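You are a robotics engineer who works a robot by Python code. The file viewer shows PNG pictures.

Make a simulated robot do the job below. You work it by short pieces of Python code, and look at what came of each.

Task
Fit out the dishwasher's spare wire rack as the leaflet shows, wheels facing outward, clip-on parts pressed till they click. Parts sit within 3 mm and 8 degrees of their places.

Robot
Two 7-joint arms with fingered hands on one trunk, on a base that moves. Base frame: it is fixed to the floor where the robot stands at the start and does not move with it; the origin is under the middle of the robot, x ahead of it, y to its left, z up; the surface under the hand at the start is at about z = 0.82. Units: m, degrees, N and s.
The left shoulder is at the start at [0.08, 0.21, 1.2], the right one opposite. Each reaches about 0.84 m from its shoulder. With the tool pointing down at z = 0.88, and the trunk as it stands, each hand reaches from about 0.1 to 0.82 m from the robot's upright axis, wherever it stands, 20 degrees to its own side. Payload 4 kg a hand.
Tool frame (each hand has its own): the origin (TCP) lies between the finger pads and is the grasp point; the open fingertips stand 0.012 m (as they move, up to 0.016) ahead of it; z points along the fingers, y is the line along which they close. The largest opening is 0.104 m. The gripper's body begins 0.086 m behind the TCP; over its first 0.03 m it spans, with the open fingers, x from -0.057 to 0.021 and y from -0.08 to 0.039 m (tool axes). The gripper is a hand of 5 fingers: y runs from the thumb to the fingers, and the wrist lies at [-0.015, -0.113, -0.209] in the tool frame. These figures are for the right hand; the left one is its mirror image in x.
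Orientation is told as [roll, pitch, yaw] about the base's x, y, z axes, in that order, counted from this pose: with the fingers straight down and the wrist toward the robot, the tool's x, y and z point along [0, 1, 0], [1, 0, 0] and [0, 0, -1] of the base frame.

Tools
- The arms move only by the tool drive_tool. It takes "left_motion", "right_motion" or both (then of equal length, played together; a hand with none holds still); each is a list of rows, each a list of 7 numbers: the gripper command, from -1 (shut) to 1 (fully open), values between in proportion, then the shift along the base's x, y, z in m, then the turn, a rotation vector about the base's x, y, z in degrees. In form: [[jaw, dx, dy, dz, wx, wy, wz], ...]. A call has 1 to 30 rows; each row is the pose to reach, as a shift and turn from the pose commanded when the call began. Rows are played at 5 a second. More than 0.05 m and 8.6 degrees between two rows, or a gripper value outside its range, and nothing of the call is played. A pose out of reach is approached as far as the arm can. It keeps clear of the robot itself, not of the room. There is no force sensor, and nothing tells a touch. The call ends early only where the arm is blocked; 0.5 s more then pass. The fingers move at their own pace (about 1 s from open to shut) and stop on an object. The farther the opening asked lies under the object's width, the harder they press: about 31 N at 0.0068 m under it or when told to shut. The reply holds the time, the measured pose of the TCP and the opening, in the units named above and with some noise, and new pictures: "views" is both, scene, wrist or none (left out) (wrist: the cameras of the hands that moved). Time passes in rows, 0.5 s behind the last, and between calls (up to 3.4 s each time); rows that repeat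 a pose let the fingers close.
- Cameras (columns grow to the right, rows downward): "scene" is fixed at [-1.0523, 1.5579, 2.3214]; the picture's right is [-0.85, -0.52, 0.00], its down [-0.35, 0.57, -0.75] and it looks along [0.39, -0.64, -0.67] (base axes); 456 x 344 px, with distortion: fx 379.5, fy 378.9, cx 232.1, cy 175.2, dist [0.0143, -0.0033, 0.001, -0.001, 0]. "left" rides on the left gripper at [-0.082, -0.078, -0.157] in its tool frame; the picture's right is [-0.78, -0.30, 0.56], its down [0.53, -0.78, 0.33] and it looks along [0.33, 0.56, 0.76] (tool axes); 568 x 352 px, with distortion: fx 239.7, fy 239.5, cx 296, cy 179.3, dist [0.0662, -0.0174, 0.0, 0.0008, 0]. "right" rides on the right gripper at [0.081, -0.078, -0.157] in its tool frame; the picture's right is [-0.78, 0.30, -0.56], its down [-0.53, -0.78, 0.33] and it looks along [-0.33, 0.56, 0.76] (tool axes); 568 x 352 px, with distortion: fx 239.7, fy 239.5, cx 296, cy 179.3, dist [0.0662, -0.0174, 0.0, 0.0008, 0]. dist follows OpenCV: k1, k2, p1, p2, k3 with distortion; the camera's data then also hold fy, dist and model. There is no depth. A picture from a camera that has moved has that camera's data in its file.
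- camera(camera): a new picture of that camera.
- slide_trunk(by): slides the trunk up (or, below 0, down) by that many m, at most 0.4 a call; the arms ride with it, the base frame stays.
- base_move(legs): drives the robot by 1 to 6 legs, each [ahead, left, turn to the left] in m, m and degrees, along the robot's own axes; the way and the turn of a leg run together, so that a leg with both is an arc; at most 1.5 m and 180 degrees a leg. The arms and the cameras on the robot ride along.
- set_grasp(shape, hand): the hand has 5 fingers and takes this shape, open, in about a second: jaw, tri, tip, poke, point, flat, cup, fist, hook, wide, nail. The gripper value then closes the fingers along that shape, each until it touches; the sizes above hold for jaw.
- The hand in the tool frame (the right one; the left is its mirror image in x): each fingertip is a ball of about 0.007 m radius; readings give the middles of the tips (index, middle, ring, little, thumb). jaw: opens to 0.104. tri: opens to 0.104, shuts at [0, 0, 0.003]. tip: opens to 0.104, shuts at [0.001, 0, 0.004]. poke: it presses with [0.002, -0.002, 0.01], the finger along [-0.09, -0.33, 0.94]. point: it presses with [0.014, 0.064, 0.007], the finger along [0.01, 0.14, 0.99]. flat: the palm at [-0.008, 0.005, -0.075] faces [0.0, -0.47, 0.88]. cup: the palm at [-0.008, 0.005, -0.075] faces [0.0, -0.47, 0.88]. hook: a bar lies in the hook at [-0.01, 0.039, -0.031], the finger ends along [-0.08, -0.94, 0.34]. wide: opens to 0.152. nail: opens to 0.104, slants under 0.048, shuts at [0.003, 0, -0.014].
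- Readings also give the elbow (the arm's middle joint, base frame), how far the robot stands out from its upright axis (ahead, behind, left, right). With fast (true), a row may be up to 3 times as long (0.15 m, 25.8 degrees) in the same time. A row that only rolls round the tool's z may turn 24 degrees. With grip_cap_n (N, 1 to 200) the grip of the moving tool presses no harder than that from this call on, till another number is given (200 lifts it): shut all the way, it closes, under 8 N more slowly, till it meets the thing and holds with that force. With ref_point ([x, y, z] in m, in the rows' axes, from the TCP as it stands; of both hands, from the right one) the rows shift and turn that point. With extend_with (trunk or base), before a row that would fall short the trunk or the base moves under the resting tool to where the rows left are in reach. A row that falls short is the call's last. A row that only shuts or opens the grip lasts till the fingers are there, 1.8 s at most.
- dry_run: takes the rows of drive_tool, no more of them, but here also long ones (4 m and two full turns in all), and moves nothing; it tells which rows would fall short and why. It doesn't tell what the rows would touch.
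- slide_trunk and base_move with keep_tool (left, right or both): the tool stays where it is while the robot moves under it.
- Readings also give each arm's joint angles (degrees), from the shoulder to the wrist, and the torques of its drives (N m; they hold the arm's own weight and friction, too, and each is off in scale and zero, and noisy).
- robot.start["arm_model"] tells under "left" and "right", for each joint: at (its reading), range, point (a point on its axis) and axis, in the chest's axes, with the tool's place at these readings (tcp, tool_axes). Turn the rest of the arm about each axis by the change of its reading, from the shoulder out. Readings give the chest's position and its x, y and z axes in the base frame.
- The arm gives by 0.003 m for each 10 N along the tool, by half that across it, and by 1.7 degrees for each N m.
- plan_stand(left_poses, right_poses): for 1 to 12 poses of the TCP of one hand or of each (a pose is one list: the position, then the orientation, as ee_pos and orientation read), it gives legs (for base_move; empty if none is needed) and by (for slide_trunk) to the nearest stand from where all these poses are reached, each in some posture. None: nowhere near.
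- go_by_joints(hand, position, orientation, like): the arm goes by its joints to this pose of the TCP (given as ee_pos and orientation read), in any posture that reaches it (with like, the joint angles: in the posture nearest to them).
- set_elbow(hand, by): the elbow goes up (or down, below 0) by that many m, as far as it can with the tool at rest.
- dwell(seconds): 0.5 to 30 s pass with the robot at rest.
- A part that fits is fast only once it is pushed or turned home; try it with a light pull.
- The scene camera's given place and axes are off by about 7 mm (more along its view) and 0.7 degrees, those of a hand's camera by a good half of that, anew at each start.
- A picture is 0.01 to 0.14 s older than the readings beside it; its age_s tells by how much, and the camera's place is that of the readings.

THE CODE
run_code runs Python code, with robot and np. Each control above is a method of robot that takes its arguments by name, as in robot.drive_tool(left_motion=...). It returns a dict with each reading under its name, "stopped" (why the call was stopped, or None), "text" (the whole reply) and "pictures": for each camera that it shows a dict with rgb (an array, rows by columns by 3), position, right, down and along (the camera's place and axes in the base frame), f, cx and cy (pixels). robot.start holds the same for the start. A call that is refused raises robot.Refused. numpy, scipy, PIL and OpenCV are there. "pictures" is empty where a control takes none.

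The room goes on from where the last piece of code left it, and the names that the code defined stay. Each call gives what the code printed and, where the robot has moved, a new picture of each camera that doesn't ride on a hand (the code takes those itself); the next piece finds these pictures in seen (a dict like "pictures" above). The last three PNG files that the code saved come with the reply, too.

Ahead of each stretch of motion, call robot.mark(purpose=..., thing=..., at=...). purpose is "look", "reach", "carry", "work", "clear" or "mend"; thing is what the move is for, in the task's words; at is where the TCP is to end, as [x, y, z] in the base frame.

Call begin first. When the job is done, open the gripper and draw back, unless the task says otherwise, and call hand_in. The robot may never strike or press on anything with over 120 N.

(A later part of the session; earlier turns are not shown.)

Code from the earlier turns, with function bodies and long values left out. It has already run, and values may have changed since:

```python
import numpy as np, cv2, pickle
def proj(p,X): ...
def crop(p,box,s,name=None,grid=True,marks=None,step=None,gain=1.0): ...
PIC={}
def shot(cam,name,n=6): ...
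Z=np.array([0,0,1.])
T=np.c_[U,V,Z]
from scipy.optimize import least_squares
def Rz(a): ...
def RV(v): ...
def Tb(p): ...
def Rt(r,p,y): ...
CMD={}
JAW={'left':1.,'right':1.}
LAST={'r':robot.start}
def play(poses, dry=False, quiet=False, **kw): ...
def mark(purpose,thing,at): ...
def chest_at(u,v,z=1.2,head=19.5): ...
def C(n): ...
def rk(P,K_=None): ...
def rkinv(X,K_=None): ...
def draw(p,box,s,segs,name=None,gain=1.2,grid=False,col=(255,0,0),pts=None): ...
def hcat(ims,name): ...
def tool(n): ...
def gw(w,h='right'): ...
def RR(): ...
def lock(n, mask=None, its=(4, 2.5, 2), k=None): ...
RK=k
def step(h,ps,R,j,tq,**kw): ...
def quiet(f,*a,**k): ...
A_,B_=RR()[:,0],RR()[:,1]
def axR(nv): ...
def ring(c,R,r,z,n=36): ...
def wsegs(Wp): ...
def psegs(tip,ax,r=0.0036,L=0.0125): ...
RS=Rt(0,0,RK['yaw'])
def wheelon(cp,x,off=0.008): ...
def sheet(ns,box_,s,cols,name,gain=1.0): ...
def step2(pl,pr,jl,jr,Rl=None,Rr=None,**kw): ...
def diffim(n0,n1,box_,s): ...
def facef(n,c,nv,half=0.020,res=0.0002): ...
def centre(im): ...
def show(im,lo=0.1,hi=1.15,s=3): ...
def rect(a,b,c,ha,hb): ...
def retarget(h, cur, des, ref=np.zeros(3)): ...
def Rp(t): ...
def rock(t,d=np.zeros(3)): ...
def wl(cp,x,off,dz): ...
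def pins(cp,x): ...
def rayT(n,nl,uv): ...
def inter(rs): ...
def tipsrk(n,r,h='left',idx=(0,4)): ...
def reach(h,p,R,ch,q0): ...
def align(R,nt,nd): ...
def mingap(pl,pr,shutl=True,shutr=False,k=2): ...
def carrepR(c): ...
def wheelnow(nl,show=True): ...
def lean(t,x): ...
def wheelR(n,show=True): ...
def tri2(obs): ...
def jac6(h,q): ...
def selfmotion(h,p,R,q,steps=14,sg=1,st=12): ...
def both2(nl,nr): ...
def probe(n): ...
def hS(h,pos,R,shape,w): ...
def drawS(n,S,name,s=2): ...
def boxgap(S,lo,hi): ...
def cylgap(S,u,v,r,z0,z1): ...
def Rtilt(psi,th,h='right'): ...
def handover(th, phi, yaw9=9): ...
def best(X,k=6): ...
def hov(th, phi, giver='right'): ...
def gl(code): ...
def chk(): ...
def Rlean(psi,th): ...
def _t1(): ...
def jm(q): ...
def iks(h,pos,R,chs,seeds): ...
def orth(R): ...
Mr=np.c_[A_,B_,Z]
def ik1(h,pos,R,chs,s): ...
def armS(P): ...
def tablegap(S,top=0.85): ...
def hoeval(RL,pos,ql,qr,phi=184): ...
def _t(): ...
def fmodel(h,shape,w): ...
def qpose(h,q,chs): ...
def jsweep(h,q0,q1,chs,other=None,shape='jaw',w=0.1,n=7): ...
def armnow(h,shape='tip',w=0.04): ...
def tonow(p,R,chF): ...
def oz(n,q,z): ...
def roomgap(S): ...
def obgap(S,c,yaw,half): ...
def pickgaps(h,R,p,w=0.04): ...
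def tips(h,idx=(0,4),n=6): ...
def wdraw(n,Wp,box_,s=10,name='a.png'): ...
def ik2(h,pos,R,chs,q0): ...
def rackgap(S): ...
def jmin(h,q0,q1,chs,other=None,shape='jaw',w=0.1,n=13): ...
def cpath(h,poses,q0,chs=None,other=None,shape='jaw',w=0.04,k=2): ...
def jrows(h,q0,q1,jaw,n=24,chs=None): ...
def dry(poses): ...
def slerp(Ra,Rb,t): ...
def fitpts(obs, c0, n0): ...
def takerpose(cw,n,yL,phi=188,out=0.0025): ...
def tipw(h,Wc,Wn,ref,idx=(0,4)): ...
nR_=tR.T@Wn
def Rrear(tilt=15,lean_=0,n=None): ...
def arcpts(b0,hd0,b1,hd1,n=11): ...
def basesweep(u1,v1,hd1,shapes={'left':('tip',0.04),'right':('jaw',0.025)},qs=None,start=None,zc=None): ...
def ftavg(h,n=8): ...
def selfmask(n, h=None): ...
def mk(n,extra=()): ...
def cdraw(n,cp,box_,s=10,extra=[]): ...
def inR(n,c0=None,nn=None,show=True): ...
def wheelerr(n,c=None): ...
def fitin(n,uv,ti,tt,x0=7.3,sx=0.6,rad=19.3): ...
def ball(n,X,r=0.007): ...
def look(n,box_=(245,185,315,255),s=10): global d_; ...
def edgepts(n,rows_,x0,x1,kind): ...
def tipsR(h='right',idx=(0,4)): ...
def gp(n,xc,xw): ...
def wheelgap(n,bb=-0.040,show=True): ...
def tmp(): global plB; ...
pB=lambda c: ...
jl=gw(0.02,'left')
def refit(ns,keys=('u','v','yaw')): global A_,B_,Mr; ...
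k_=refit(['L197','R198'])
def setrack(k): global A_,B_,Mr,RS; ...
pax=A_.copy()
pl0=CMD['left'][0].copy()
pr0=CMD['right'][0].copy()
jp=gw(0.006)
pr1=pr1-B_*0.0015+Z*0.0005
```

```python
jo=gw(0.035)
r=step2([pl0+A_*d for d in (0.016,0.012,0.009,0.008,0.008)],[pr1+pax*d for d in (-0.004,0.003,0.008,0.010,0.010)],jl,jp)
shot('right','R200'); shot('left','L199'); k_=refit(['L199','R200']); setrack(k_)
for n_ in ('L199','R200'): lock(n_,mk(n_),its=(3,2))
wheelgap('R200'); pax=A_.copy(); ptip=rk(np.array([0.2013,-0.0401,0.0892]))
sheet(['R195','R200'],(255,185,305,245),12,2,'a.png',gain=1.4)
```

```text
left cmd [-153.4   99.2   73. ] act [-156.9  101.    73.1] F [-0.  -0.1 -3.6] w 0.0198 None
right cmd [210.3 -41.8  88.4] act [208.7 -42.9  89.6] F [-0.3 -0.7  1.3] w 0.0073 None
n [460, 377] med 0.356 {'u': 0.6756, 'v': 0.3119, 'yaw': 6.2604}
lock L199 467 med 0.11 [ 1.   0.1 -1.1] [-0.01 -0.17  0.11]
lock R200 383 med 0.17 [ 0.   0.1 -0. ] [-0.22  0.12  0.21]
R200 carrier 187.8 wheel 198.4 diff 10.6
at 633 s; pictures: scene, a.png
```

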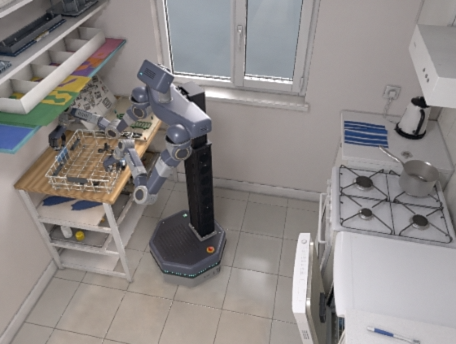

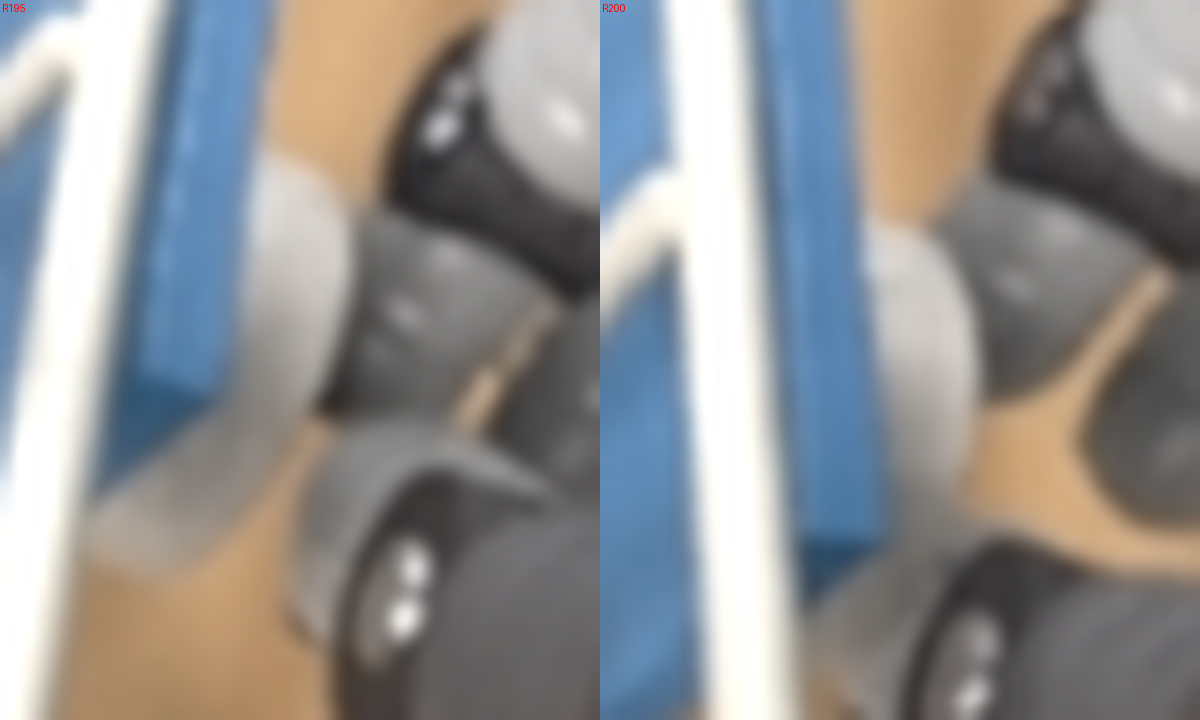

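```python
Rre=Rrear(); tm=np.array([0.0031,0,0.0035])
def pinchpose(a,b,c=0.0892): return rk(np.array([a,b,c]))-Rre@tm-np.array([0,0,0.0012])
mark('work','rear right wheel: light pull test',pinchpose(0.205,-0.04))
p_,R_=CMD['right']; pa=pinchpose(0.210,-0.0402); pb=pinchpose(0.1965,-0.0402)
r=play({'right':[(p_+pax*0.002,R_,jo),((p_+pa)/2+pax*0.002,slerp(R_,Rre,0.5),jo),(pa,Rre,jo),((pa+pb)/2,Rre,jo),(pb,Rre,jo),(pb,Rre,jo)]},quiet=True)
print(r['stopped'],tipsR()); tqR=np.array(r['right_joint torques'])
shot('right','R201'); lock('R201',mk('R201'),its=(3,2)); wheelgap('R201'); crop(C('R201'),(245,185,315,255),10,'a.png',gain=1.4,step=5)
```

```text
None [[195.5, -16.5, 93.0], [195.9, -64.2, 82.1]]
lock R201 434 med 0.15 [-0.2 -0.7  0.9] [-0.26  0.07  0.23]
R201 carrier 188.1 wheel 198.2 diff 10.1
at 635 s; pictures: scene, a.png
```

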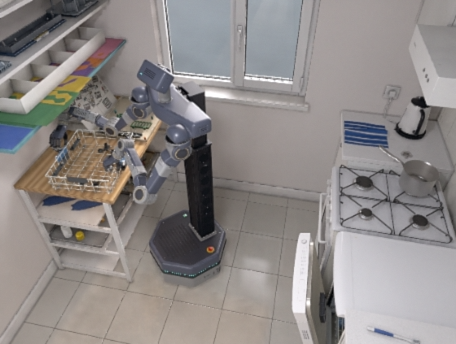

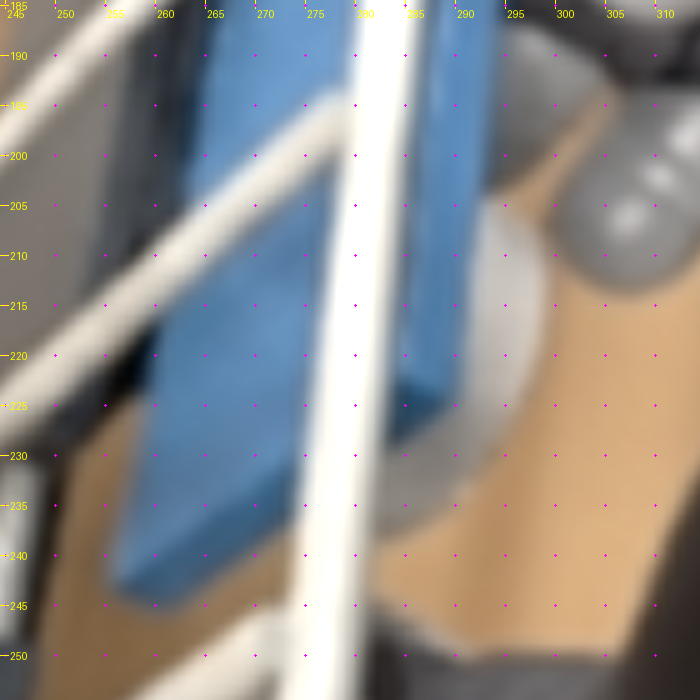

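```python
jcR=gw(0.016); pb=pb+Z*0.0007
r=play({'right':[(pb,Rre,jcR)]*4},quiet=True,grip_cap_n=12)
r=step('right',[pb+pax*d for d in (0.002,0.004,0.006,0.006)],Rre,jcR,tqR); print(tipsR())
shot('right','R202'); lock('R202',mk('R202'),its=(3,2)); wheelgap('R202')
r=step('right',[pb+pax*d for d in (0.008,0.010,0.010)],Rre,jcR,tqR); print(tipsR())
shot('right','R203'); lock('R203',mk('R203'),its=(3,2)); wheelgap('R203')
sheet(['R201','R202','R203'],(265,195,310,245),10,3,'a.png',gain=1.4)
```

```text
cmd [205.6 -41.5  92. ] act [205.9 -40.5  92.7] F [-0.8 -0.4 -0.2] w 0.0189 0.0204 None
[[201.2, -20.3, 92.8], [204.3, -56.2, 86.2]]
lock R202 412 med 0.14 [-0.9 -1.2  0.3] [-0.27  0.05  0.08]
R202 carrier 190.4 wheel 194.0 diff 3.6
cmd [209.6 -41.5  92. ] act [207.3 -42.   93. ] F [ 0.   0.2 -0.8] w 0.0177 0.0204 None
[[204.7, -21.8, 93.5], [203.9, -58.1, 86.2]]
lock R203 401 med 0.15 [1.3 0.1 0.6] [-0.23  0.05  0.2 ]
R203 carrier 190.2 wheel 194.0 diff 3.8
at 639 s; pictures: scene, a.png
```

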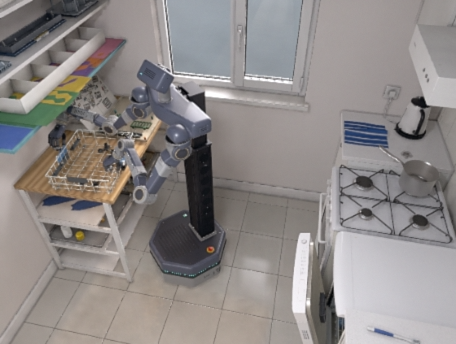

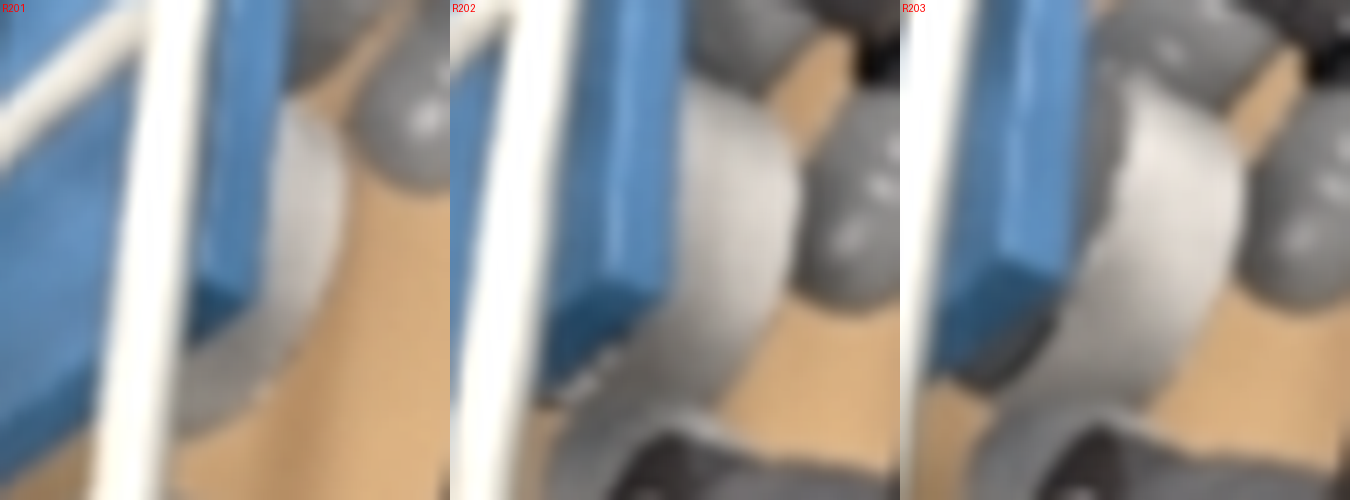

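```python
mark('mend','rear right wheel: lift clear of the pin',pb+pax*0.03)
r=step('right',[pb+pax*d for d in (0.014,0.020,0.026,0.030,0.030)],Rre,jcR,tqR); print(r['right_fingertips'][0],r['right_fingertips'][4])
shot('right','R204'); lock('R204',mk('R204'),its=(3,2))
tp,tR=tool('R203'); cg=rk(np.array([0.20,-0.0401,0.0892])); print('in-hand from R203',(tR.T@(cg-tp)*1000).round(1))
crop(C('R204'),(258,195,304,243),20,'a.png',gain=1.3,step=2)
```

```text
cmd [229.6 -41.5  92. ] act [229.  -41.3  94.4] F [-0.1 -0.2 -0.7] w 0.0177 0.0204 None
[0.0053, 0.0177, 0.0044] [0.0004, -0.0188, 0.0038]
lock R204 353 med 0.15 [-0.5 -0.5 -0.3] [-0.29  0.02  0.22]
in-hand from R203 [ 8.6 -0.4  4.8]
at 640 s; pictures: scene, a.png
```

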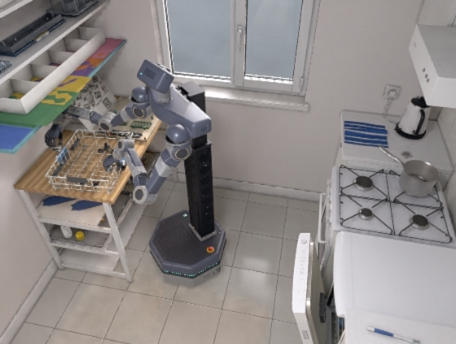

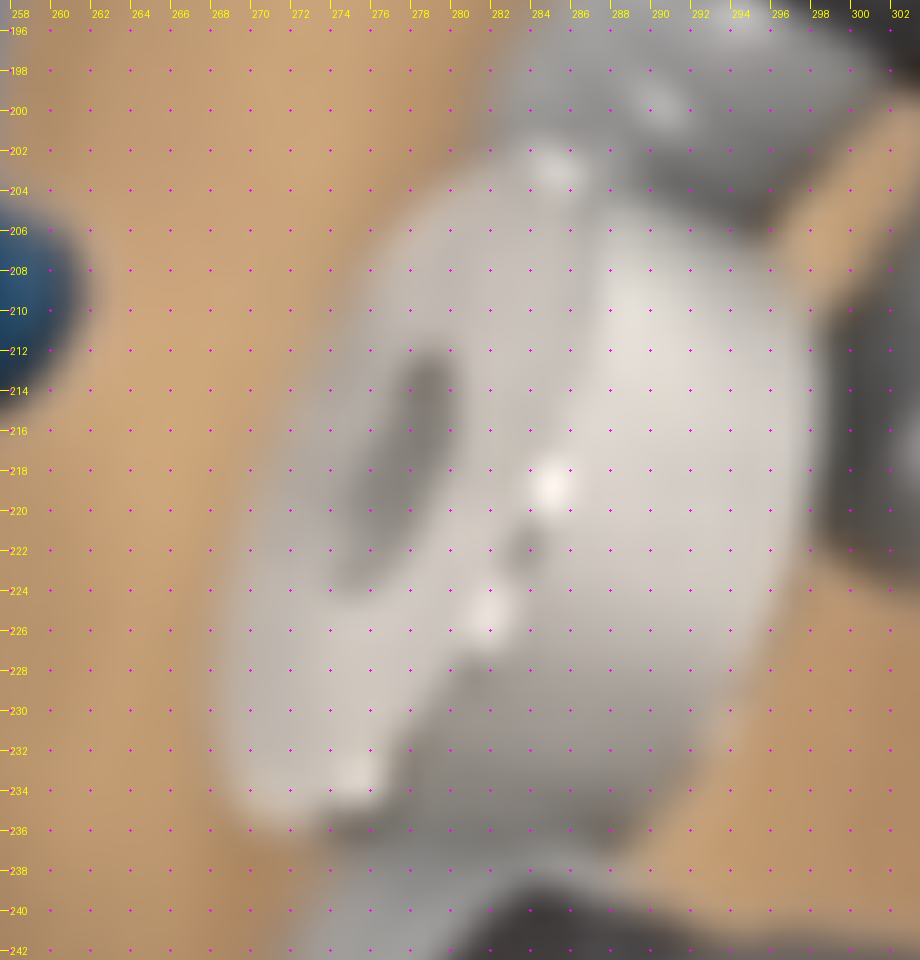

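```python
def fitw(n,obs,c0,n0,sc=(2,1,0.7),sa=6):
    tp,tR=tool(n); p=C(n); ex=axR(n0)
    def pose(x): nn=n0+ex[:,0]*np.radians(x[3])+ex[:,1]*np.radians(x[4]); return c0+x[:3]/1000,nn/np.linalg.norm(nn)
    def fn(x):
        c,nn=pose(x); R=axR(tR@nn); o=[]
        for r_,z_,pts in obs:
            P=proj(p,np.array(ring(tp+tR@c,R,r_,z_,240))); ctr=P.mean(0)
            for uv in pts:
                d=np.linalg.norm(P-uv,axis=1); i=d.argmin(); t=P[(i+1)%240]-P[(i-1)%240]; m=np.array([t[1],-t[0]]); m/=np.linalg.norm(m); m*=np.sign(m@(P[i]-ctr)); o.append((np.array(uv)-P[i])@m/0.4)
        return np.r_[o,x[:3]/np.array(sc),x[3:]/sa]
    s=least_squares(fn,np.zeros(5),diff_step=None,x_scale=1.0,jac=lambda x:np.array([(fn(x+e*0.1)-fn(x-e*0.1))/0.2 for e in np.eye(5)]).T)
    c,nn=pose(s.x); print((c*1000).round(1),nn.round(3),'axis in rack',(RR().T@tR@nn).round(3),'rms',np.std(s.fun[:-5]).round(2)); return c,nn
ob=[(0.01385,-0.005,[(272.2,215),(269.5,222),(268.4,228),(269.3,234),(271.5,236.2),(276.3,207.5),(280,203.5),(287.2,206),(287.4,210),(286.2,215),(284,220.5),(281.3,227),(278,231.5)]),(0.01385,0.005,[(298.7,214),(298.5,219),(297,225),(294,231.5),(290,235.5),(297.5,209.5)]),(0.00465,-0.005,[(279,212),(280.4,214.5),(279.7,219),(277.5,223),(274.8,224.3)])]
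nR0=nR_.copy()
cR_,nR_=fitw('R204',ob,np.array([5.5,-0.4,4.9])/1000,nR0)
d_=wheelerr('R204'); tp,tR=tool('R204')
draw(C('R204'),(240,190,310,245),14,wsegs((tp+tR@cR_,axR(tR@nR_)))+psegs(ptip,pax),'a.png',gain=1.3)
```

```text
[ 5.6 -0.3  3.6] [-0.989  0.143 -0.023] axis in rack [1.    0.003 0.019] rms 1.13
face centre - pin tip [16.6 -0.3  1.4] axis [1.    0.003 0.019]
at 640 s; pictures: a.png
```

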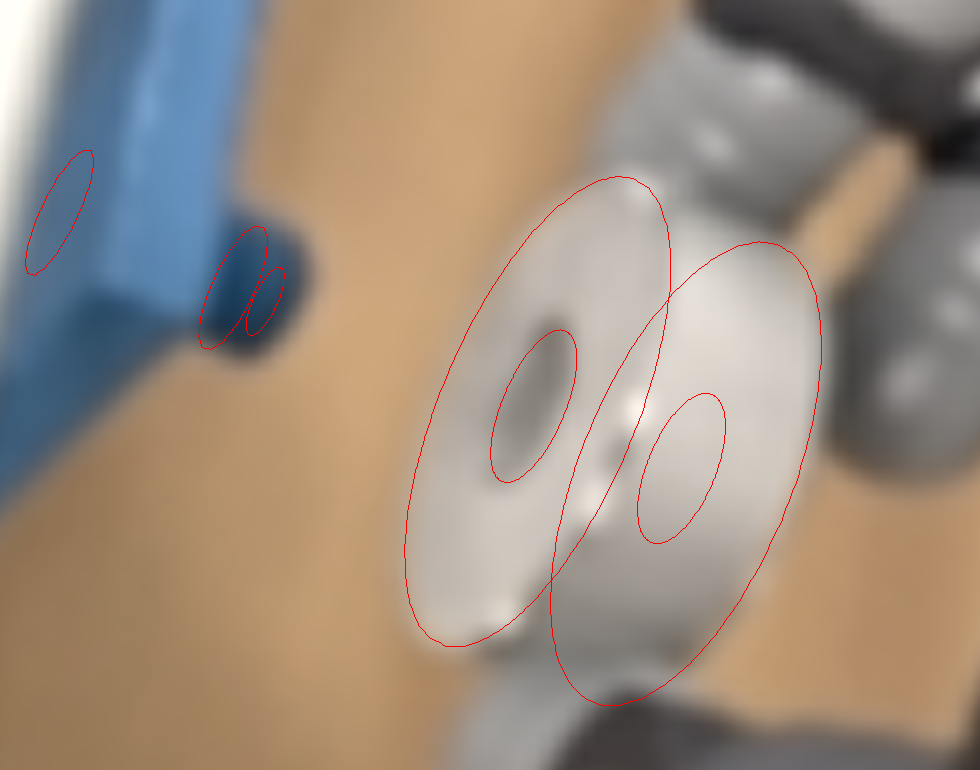

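```python
cR_=np.array([5.3,0.05,4.3])/1000; ptip=rk(np.array([0.2030,-0.0400,0.0891]))
d_=wheelerr('R204'); pc=CMD['right'][0]-d_+pax*0.003+Z*0.0008
mark('carry','rear right wheel, onto its pin again',pc-pax*0.017)
r=step('right',[pc+pax*0.008,pc+pax*0.003,pc,pc],Rre,jcR,tqR)
look('R205')
```

```text
face centre - pin tip [15.2  0.1  0.9] axis [1.    0.003 0.019]
cmd [217.4 -41.6  91.9] act [215.5 -41.7  94. ] F [-0.1 -0.2 -0.7] w 0.0163 0.0204 None
lock R205 389 med 0.13 [ 0.7 -0.2  0.2] [-0.33  0.04  0.15]
face centre - pin tip [ 2.9 -0.1  1. ] axis [1.    0.002 0.02 ]
at 642 s; pictures: scene, a.png
```

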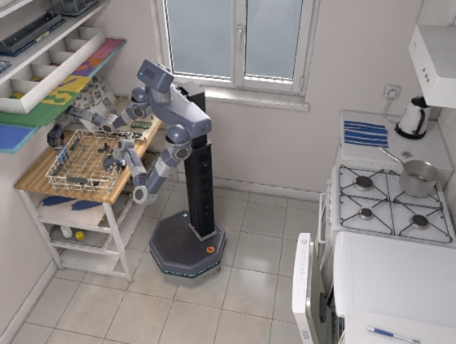

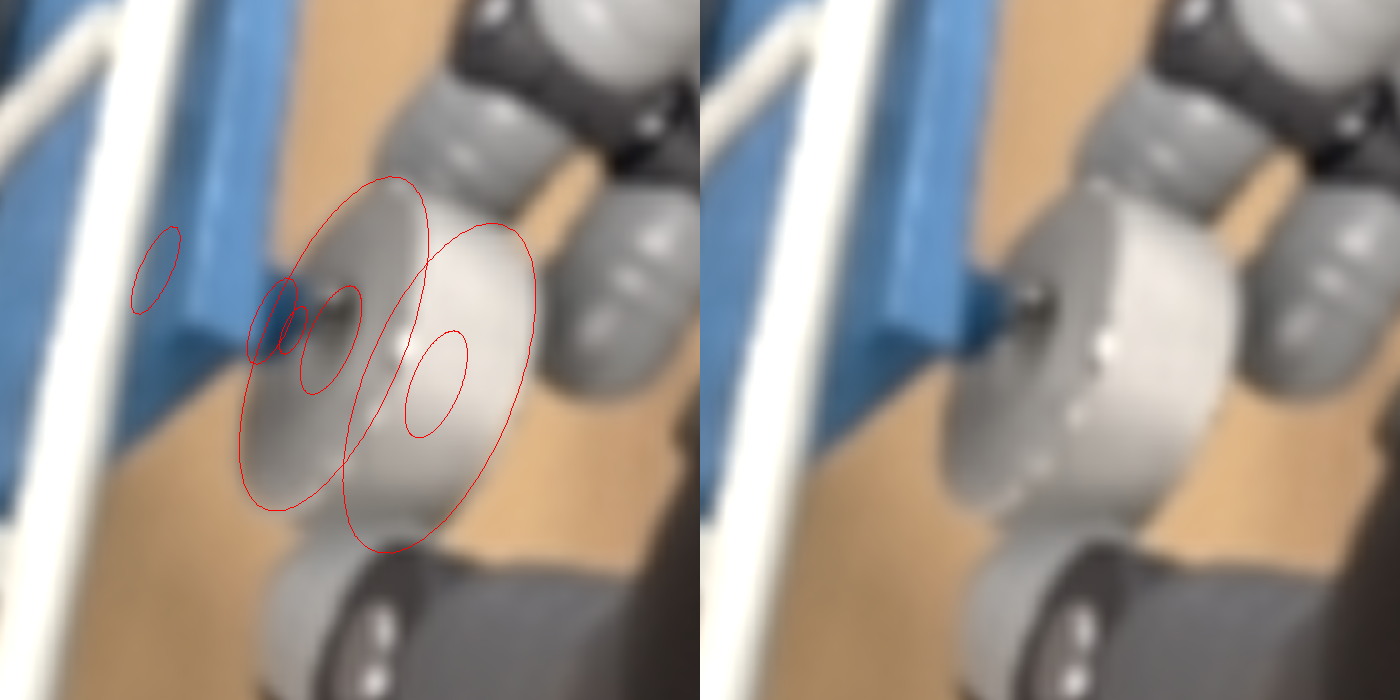

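```python
pc=pc+B_*0.0004-Z*0.0005
r=step('right',[pc-pax*d for d in (0.001,0.0025,0.004,0.005,0.005)],Rre,jcR,tqR)
look('R206')
```

```text
cmd [212.4 -41.2  91.4] act [211.8 -41.2  92.6] F [-0.1 -0.4 -0.4] w 0.0164 0.0204 None
lock R206 405 med 0.15 [-0.7 -0.6  0.6] [-0.27  0.06  0.21]
face centre - pin tip [-2.2  0.1 -0. ] axis [1.    0.002 0.02 ]
at 643 s; pictures: scene, a.png
```

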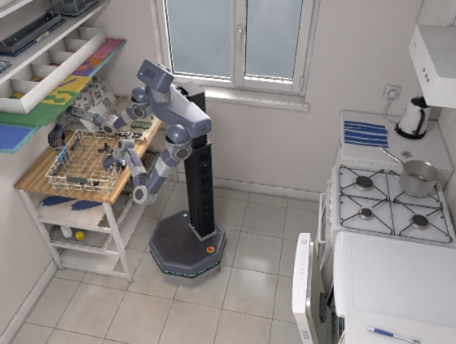

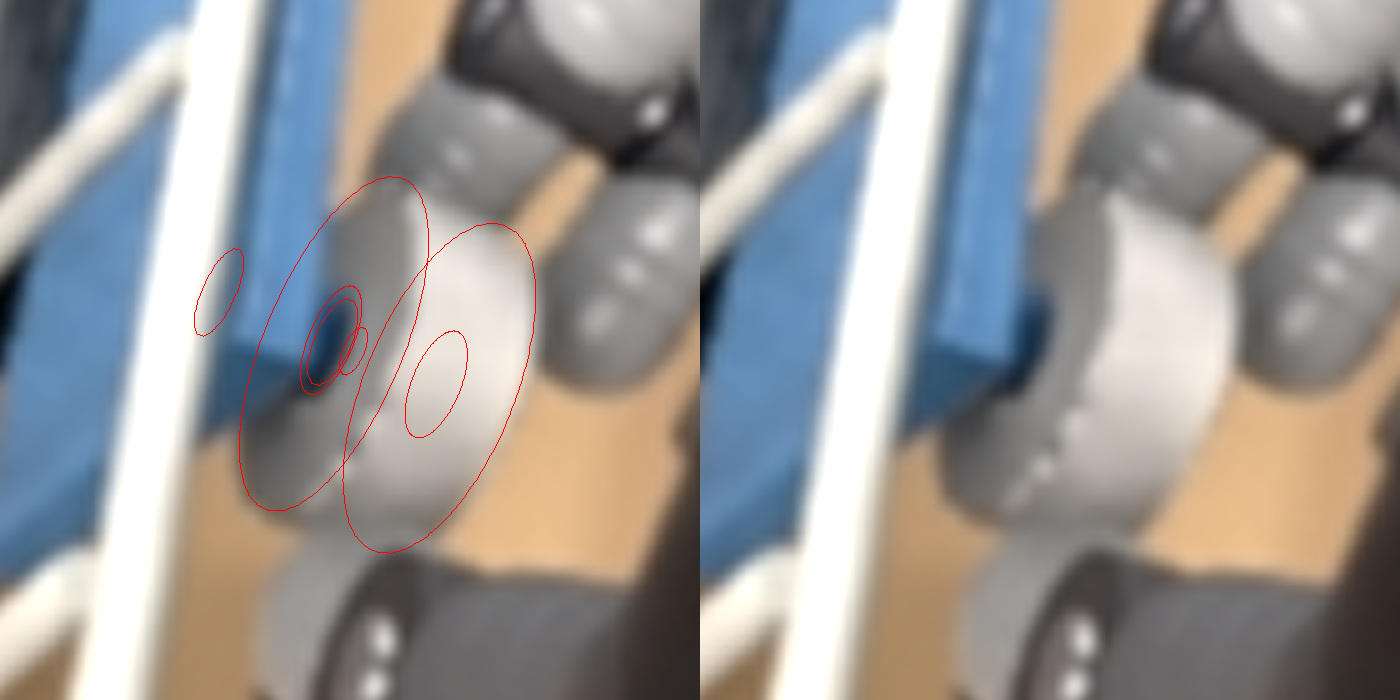

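```python
mark('work','rear right wheel: press till it clicks',pc-pax*0.024)
tqR=np.array(r['right_joint torques'])
def wg(n):
    shot('right',n); quiet(lock,n,mk(n),its=(4,3,2))
    try: wheelgap(n)
    except Exception as e: print('no gap')
r=step('right',[pc-pax*d for d in (0.007,0.009,0.011,0.013,0.013)],Rre,jcR,tqR); wg('R207')
r=step('right',[pc-pax*d for d in (0.0145,0.016,0.016)],Rre,jcR,tqR); wg('R208')
r=step2([pl0+A_*0.010]*3,[pc-pax*d for d in (0.0175,0.019,0.019)],jl,jcR); wg('R209')
sheet(['R207','R208','R209'],(265,195,310,245),10,3,'a.png',gain=1.4)
```

```text
cmd [204.4 -41.2  91.4] act [202.8 -42.7  91.8] F [-0.5  0.1  0.3] w 0.0172 0.0204 None
R207 carrier 188.0 wheel 194.0 diff 6.0
cmd [201.4 -41.2  91.4] act [201.3 -41.9  92.8] F [-0.2 -0.2  0. ] w 0.0168 0.0204 None
R208 carrier 188.2 wheel 200.3 diff 12.1
left cmd [-151.    96.6   73. ] act [-152.2   98.3   74.4] F [ 0.3 -0.4 -2.8] w 0.0232 None
right cmd [198.4 -41.2  91.4] act [198.5 -41.3  93.1] F [1.8 0.5 1.6] w 0.0165 None
R209 carrier 187.2 wheel 198.2 diff 11.0
at 647 s; pictures: scene, a.png
```

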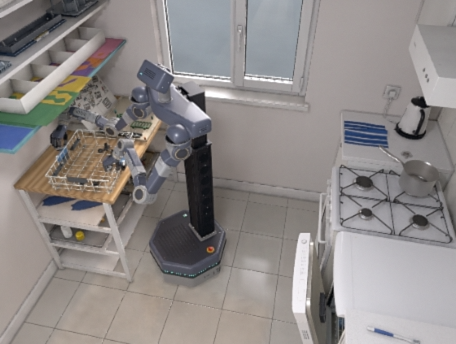

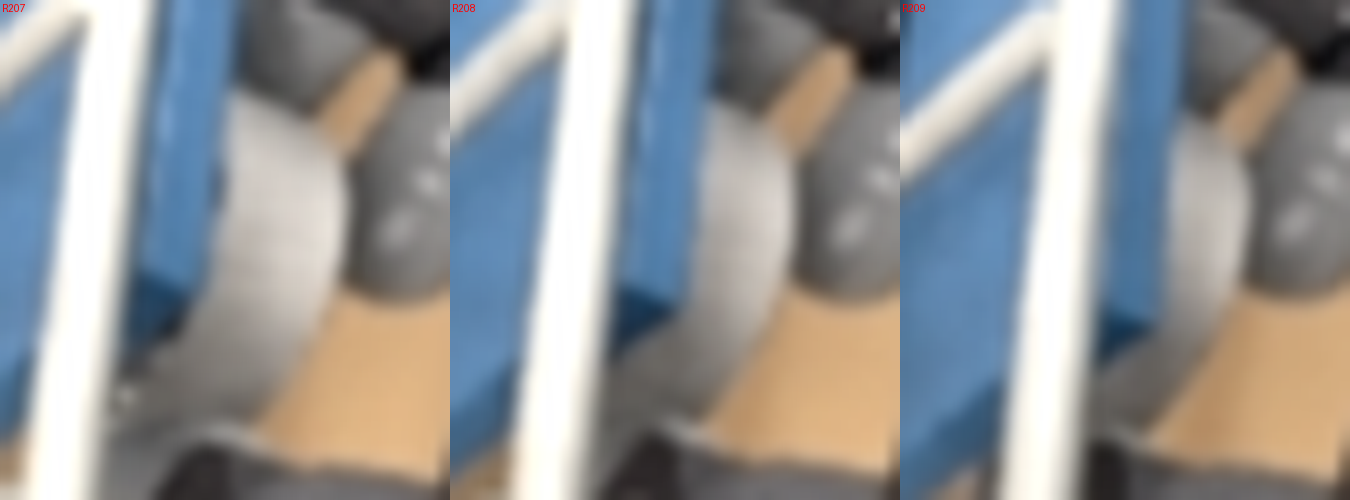

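```python
pc2=pc+Z*0.0006
r=step2([pl0+A_*d for d in (0.011,0.012,0.013,0.014,0.015,0.015)],[pc2-pax*d for d in (0.0205,0.022,0.024,0.026,0.028,0.028)],jl,jcR); print(tipsR(),r['right_fingertips'][0]); wg('R210')
r=step2([pl0+A_*d for d in (0.013,0.011,0.009,0.009,0.009,0.009,0.009)],[pc2-pax*d for d in (0.024,0.020,0.017,0.014,0.012,0.010,0.010)],jl,jcR); wg('R211')
sheet(['R209','R210','R211'],(265,195,310,245),10,3,'a.png',gain=1.4)
```

```text
left cmd [-146.    96.6   73. ] act [-150.2   97.    73.8] F [-8.6  0.5 -0.4] w 0.022 None
right cmd [189.4 -41.2  92. ] act [194.  -42.8  93.8] F [12.8 -1.1  0. ] w 0.0174 None
[[192.2, -21.8, 93.4], [192.4, -59.2, 86.1]] [0.0049, 0.0197, 0.0057]
R210 carrier 187.3 wheel 198.3 diff 11.0
left cmd [-152.    96.6   73. ] act [-153.2   96.2   73.8] F [-1.1  0.3 -2.2] w 0.0201 None
right cmd [207.4 -41.2  92. ] act [206.2 -41.8  93.6] F [-0.2 -0.4  0.4] w 0.0146 None
R211 carrier 188.4 wheel 202.2 diff 13.8
at 650 s; pictures: scene, a.png
```

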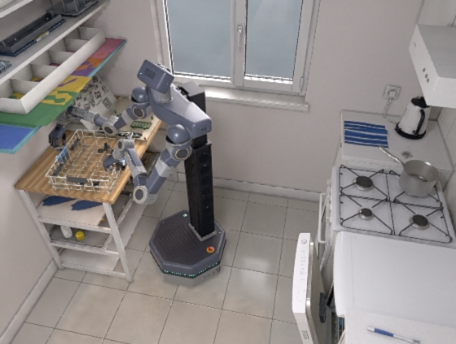

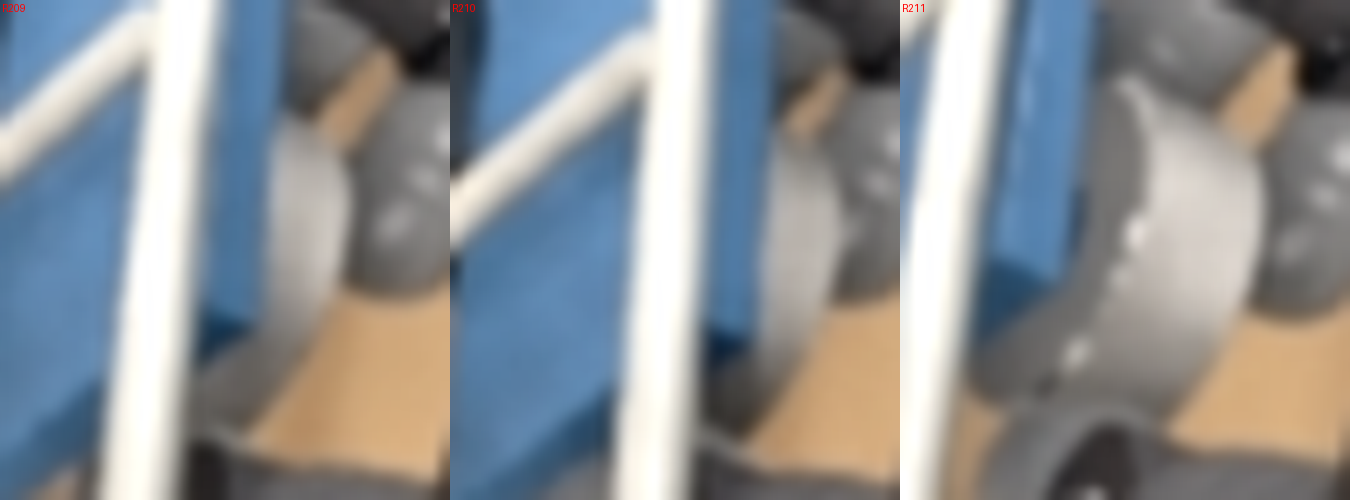

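```python
mark('work','rear right wheel: press till it clicks',pc2-pax*0.026)
def circle(p,rad,n=8,turns=1.0,ph=0): return [p+rad*(Z*np.cos(t+ph)+B_*np.sin(t+ph)) for t in np.linspace(0,2*np.pi*turns,int(n*turns)+1)]
ph_=pc2-pax*0.026
pr=[pc2-pax*d for d in (0.014,0.018,0.021,0.024)]+[ph_,ph_+Z*0.002,ph_+Z*0.004,ph_+Z*0.002,ph_,ph_-Z*0.003,ph_,ph_+Z*0.001+B_*0.003,ph_+Z*0.001,ph_+Z*0.001-B_*0.003,ph_+Z*0.001,ph_+Z*0.003,ph_+Z*0.003]
pl=[pl0+A_*d for d in (0.009,0.010,0.011,0.013)]+[pl0+A_*0.014]*(len(pr)-4)
r=step2(pl,pr,jl,jcR); print(tipsR()); wg('R212')
def pulltest(n,base=None,R=None):
    base=pc2 if base is None else base
    r=step2([pl0+A_*d for d in (0.012,0.010,0.009,0.009,0.009,0.009)],[base-pax*d for d in (0.022,0.019,0.016,0.014,0.012,0.012)],jl,jcR); wg(n); return r
r=pulltest('R213')
sheet(['R210','R212','R213'],(265,195,310,245),10,3,'a.png',gain=1.4)
```

```text
left cmd [-147.    96.6   73. ] act [-151.5   97.    71.6] F [-9.9  0.1 -1.3] w 0.0212 None
right cmd [191.4 -41.2  95. ] act [193.9 -42.2  95.1] F [ 9.4 -0.4 -1.8] w 0.0176 None
[[192.7, -22.1, 96.4], [192.9, -60.2, 87.5]]
R212 carrier 187.2 wheel 198.7 diff 11.5
left cmd [-152.    96.6   73. ] act [-154.4   97.9   73.9] F [ 0.4 -0.3 -4. ] w 0.0216 None
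right cmd [205.4 -41.2  92. ] act [203.  -40.4  94.1] F [-0.5  0.3  0.6] w 0.0156 None
R213 carrier 189.9 wheel 194.0 diff 4.1
at 655 s; pictures: scene, a.png
```

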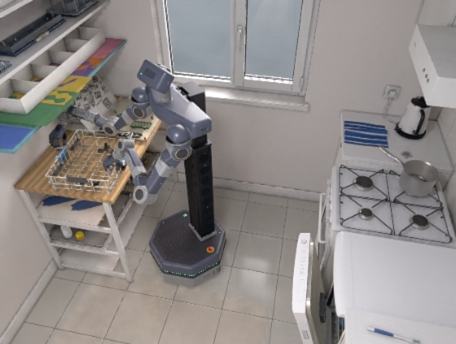

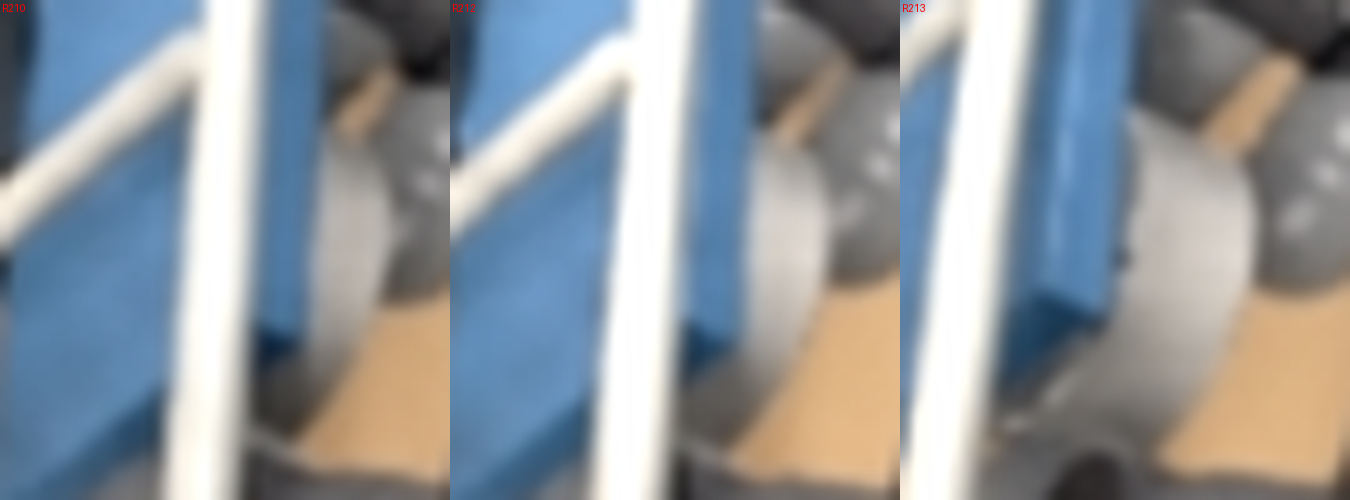

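```python
o=[]
for i in range(128,180,2):
    n_='L%d'%i
    if n_ in PIC:
        tp,tR=tool(n_); o.append((n_,Tb(tp).round(2).tolist(),(T.T@tR[:,0]).round(1).tolist()))
for x_ in o: print(x_)
hcat([crop(C('L191'),(280,212,322,256),10,None,grid=False,gain=1.5),crop(C('R175'),(262,196,304,240),10,None,grid=False,gain=0.9),crop(C('R173'),(130,218,176,262),10,None,grid=False,gain=0.8),crop(C('R173'),(214,218,260,262),10,None,grid=False,gain=0.8)],'a.png')
```

```text
('L128', [0.47, 0.25, 0.91], [0.7, 0.1, 0.7])
('L130', [0.49, 0.25, 0.91], [0.7, 0.1, 0.7])
('L132', [0.46, 0.24, 0.91], [0.7, 0.1, 0.7])
('L134', [0.49, 0.25, 0.91], [0.7, 0.1, 0.7])
('L136', [0.49, 0.25, 0.91], [0.7, 0.1, 0.7])
('L138', [0.47, 0.32, 0.91], [0.7, 0.1, 0.7])
('L140', [0.48, 0.33, 0.91], [0.7, 0.1, 0.7])
('L142', [0.48, 0.33, 0.97], [0.7, 0.1, 0.7])
('L144', [0.48, 0.33, 0.95], [0.6, 0.1, 0.8])
('L146', [0.48, 0.33, 0.94], [0.6, 0.1, 0.8])
('L148', [0.4, 0.41, 0.92], [0.7, 0.1, 0.7])
('L150', [0.4, 0.41, 0.92], [0.7, 0.1, 0.7])
('L152', [0.4, 0.41, 0.92], [0.7, 0.1, 0.7])
('L154', [0.4, 0.41, 0.92], [0.7, 0.1, 0.7])
('L156', [0.4, 0.41, 0.92], [0.7, 0.1, 0.7])
('L158', [0.49, 0.25, 0.91], [1.0, 0.2, 0.1])
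('L160', [0.49, 0.25, 0.91], [1.0, 0.2, 0.1])
('L162', [0.47, 0.25, 0.99], [1.0, 0.2, 0.1])
('L164', [0.9, 0.38, 0.95], [1.0, 0.1, 0.1])
('L166', [0.89, 0.38, 0.91], [1.0, 0.1, 0.1])
('L168', [0.87, 0.38, 0.91], [1.0, 0.1, 0.0])
('L170', [0.85, 0.52, 0.96], [1.0, 0.1, 0.1])
('L174', [0.88, 0.38, 0.93], [1.0, 0.1, -0.0])
('L176', [0.88, 0.38, 0.91], [1.0, 0.1, -0.0])
('L178', [0.5, 0.39, 0.93], [-0.1, 1.0, -0.0])
at 655 s; pictures: a.png
```

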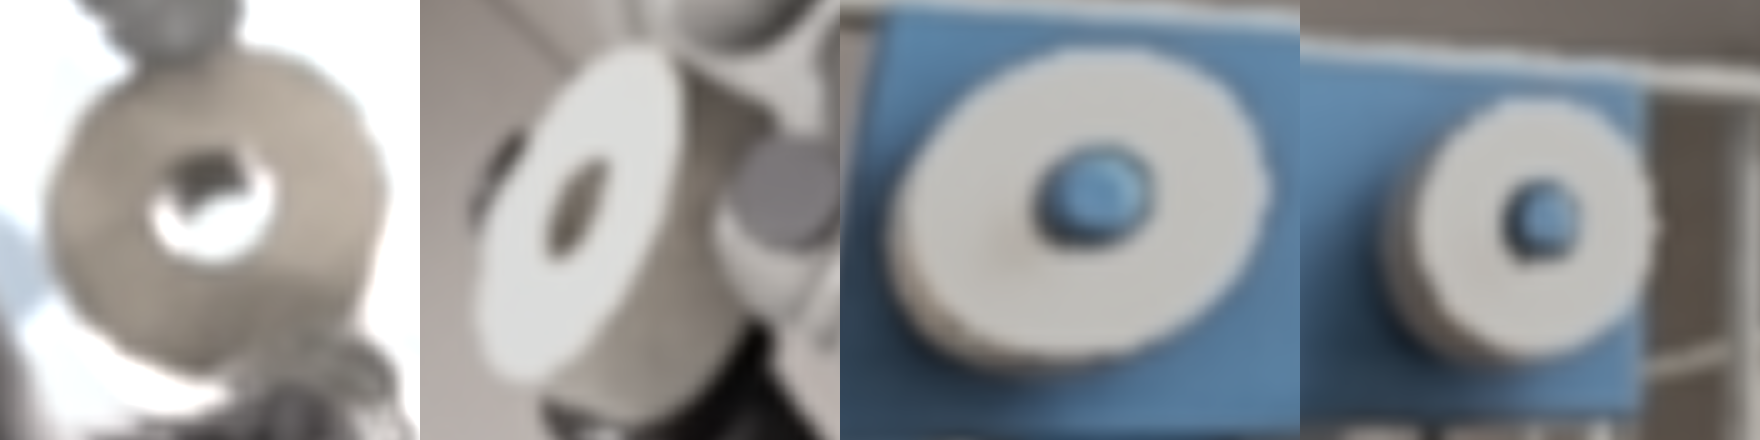

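```python
def Rpin(side,tilt=0,lean_=0):
    # right hand, tip shape, at a rear pin; side +1: wrist to the right, -1: wrist to the left
    Q=Rt(0,0,RK['yaw']+90*side)
    return RV(B_*lean_)@RV(A_*tilt*side)@Q
print((Mr.T@Rpin(1,15,5)).round(2),(Mr.T@Rpin(-1,15,5)).round(2))
def tmp():
  for st in [(0.166,0.272,45),(0.165,0.36,45),(0.165,0.36,55),(0.165,0.40,45),(0.165,0.42,50)]:
    chs=chest_at(st[0],st[1],1.2,19.5+st[2]); print(st)
    for side,bb,tl,ln in ((1,-0.04,8,3),(-1,-0.04,8,8),(-1,0.04,8,8),(1,0.04,8,6)):
        R=Rpin(side,tl,ln); p=rk(np.array([0.205,bb,0.093]))
        q,e,P=ik2('right',p,R,chs,[45,65,0,30,55,-95,-85] if side>0 else [10,60,0,35,-50,-70,80])
        print('  ',side,bb,q.round(0),round(float(e),1),Tb(P[3]).round(2))
tmp()
```

```text
[[-1.    0.02 -0.08]
 [ 0.    0.97  0.26]
 [ 0.09  0.26 -0.96]] [[ 1.    0.02 -0.08]
 [ 0.   -0.97 -0.26]
 [-0.09  0.26 -0.96]]
(0.166, 0.272, 45)
   1 -0.04 [  49.   63.   -5.   33.   50. -102.  -88.] 0.0 [0.63 0.16 1.05]
   -1 -0.04 [  16.   69.    8.   23.  -51. -110.   97.] 0.0 [0.61 0.31 1.08]
   -1 0.04 [  11.   80.    6.    2.  -44. -106.  111.] 8.2 [0.61 0.34 1.13]
   1 0.04 [ 40.  65.  -5.  31.  50. -97. -81.] 0.0 [0.63 0.2  1.05]
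(0.165, 0.36, 45)
   1 -0.04 [  57.   67.   -6.   27.   49. -106.  -97.] 0.0 [0.63 0.21 1.06]
   -1 -0.04 [  23.   60.   11.   41.  -56. -109.   83.] 0.0 [0.6  0.36 1.03]
   -1 0.04 [  16.   66.    9.   29.  -52. -112.   94.] 0.0 [0.6  0.4  1.06]
   1 0.04 [  49.   64.   -5.   32.   50. -104.  -87.] 0.0 [0.63 0.24 1.05]
(0.165, 0.36, 55)
   1 -0.04 [  71.   65.   -5.   30.   48. -110.  -99.] 0.0 [0.64 0.23 1.06]
   -1 -0.04 [  34.   55.   14.   51.  -59. -108.   76.] 0.0 [0.6  0.39 1.01]
   -1 0.04 [  27.   59.   13.   43.  -57. -113.   86.] 0.0 [0.6  0.42 1.03]
   1 0.04 [  63.   61.   -4.   37.   49. -109.  -88.] 0.0 [0.63 0.27 1.04]
(0.165, 0.4, 45)
   1 -0.04 [  61.   70.   -7.   21.   49. -107. -102.] 0.0 [0.63 0.23 1.08]
   -1 -0.04 [  26.   57.   11.   46.  -57. -107.   78.] 0.0 [0.6  0.39 1.02]
   -1 0.04 [  19.   61.   11.   38.  -56. -111.   87.] 0.0 [0.59 0.42 1.04]
   1 0.04 [  53.   65.   -6.   30.   50. -106.  -91.] 0.0 [0.63 0.26 1.06]
(0.165, 0.42, 50)
   1 -0.04 [  70.   72.   -7.   18.   48. -108. -106.] 0.0 [0.64 0.25 1.09]
   -1 -0.04 [  34.   54.   13.   52.  -59. -106.   73.] 0.0 [0.6  0.41 1.01]
   -1 0.04 [  25.   56.   13.   47.  -58. -111.   81.] 0.0 [0.59 0.45 1.02]
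   1 0.04 [  62.   65.   -5.   31.   49. -109.  -93.] 0.0 [0.63 0.29 1.05]
at 655 s; pictures: none, as the robot has not moved
```

```python
mark('mend','rear right wheel: take it anew to turn it over',pc2+pax*0.008)
p_=CMD['right'][0]; jo=gw(0.036); Rq=Rpin(1,10,3)
po=rk(np.array([0.222,-0.040,0.093]))
r=play({'right':[(p_,Rre,jo)]*2+[(p_+(po-p_)*t,slerp(Rre,Rq,t),jo) for t in (0.2,0.55,0.85,1)]},quiet=True); print(r['stopped'])
r=robot.set_grasp(shape='tip',hand='right'); LAST['r']=r; JAW['right']=1
shot('right','R214'); lock('R214',mk('R214'),its=(4,3,2))
q_=np.ravel(proj(C('R214'),ptip)).astype(int); bx=(q_[0]-26,q_[1]-24,q_[0]+20,q_[1]+24)
hcat([draw(C('R214'),bx,16,wsegs((rk(np.array([0.1995,-0.040,0.0886])),axR(A_)))+psegs(ptip,pax),None,gain=1.3),crop(C('R214'),bx,16,None,gain=1.3,step=2)],'a.png')
```

```text
None
lock R214 376 med 0.14 [-0.5  0.4  0.9] [-0.28  0.15  0.29]
at 660 s; pictures: scene, a.png
```

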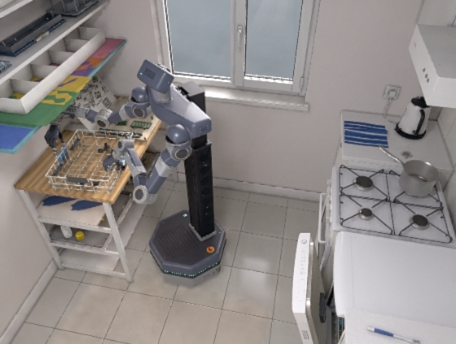

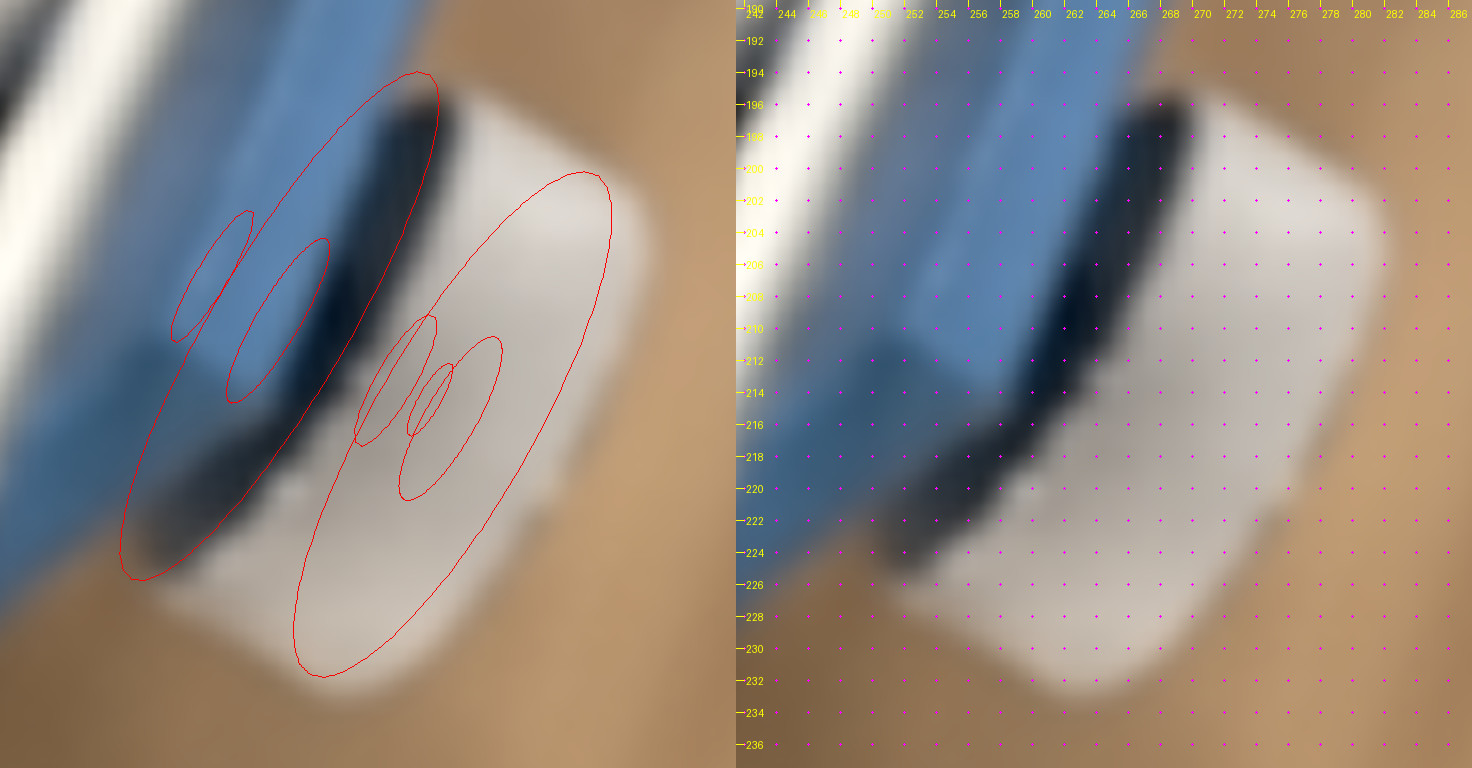

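```python
tm=np.array([0.0003,0,0.0034]); jo=gw(0.037)
tp,tR=tool('R214'); off=tp-CMD['right'][0]; print(RR().T@off*1000)
pg=rk(np.array([0.1992,-0.0400,0.0886]))-Rq@tm-off+pax*0.001
r=play({'right':[(po,Rq,jo),(po-pax*0.001,Rq,jo),(po-pax*0.003,Rq,jo)]+[(po+(pg-po)*t,Rq,jo) for t in (0.35,0.65,0.9,1,1)]},quiet=True); tqR=np.array(r['right_joint torques'])
shot('right','R215'); lock('R215',mk('R215'),its=(4,3,2))
def tipsL(n,idx=(0,4)):
    h=PIC[n]['cam']; tp,tR=tool(n); ft=np.array(LAST['r'][h+'_fingertips']); return [(rkinv(tp+tR@ft[i])*1000).round(1).tolist() for i in idx]
print(r['stopped'],tipsL('R215'))
draw(C('R215'),(245,185,325,265),10,wsegs((rk(np.array([0.2013,-0.040,0.0886])),axR(A_)))+psegs(ptip,pax),'a.png',gain=1.3)
```

```text
[-0.69663447 -0.12799661  1.53027559]
lock R215 443 med 0.15 [ 0.7 -0.5  0.2] [-0.3   0.13  0.19]
None [[199.6, -14.0, 91.9], [199.1, -66.6, 84.2]]
at 665 s; pictures: scene, a.png
```

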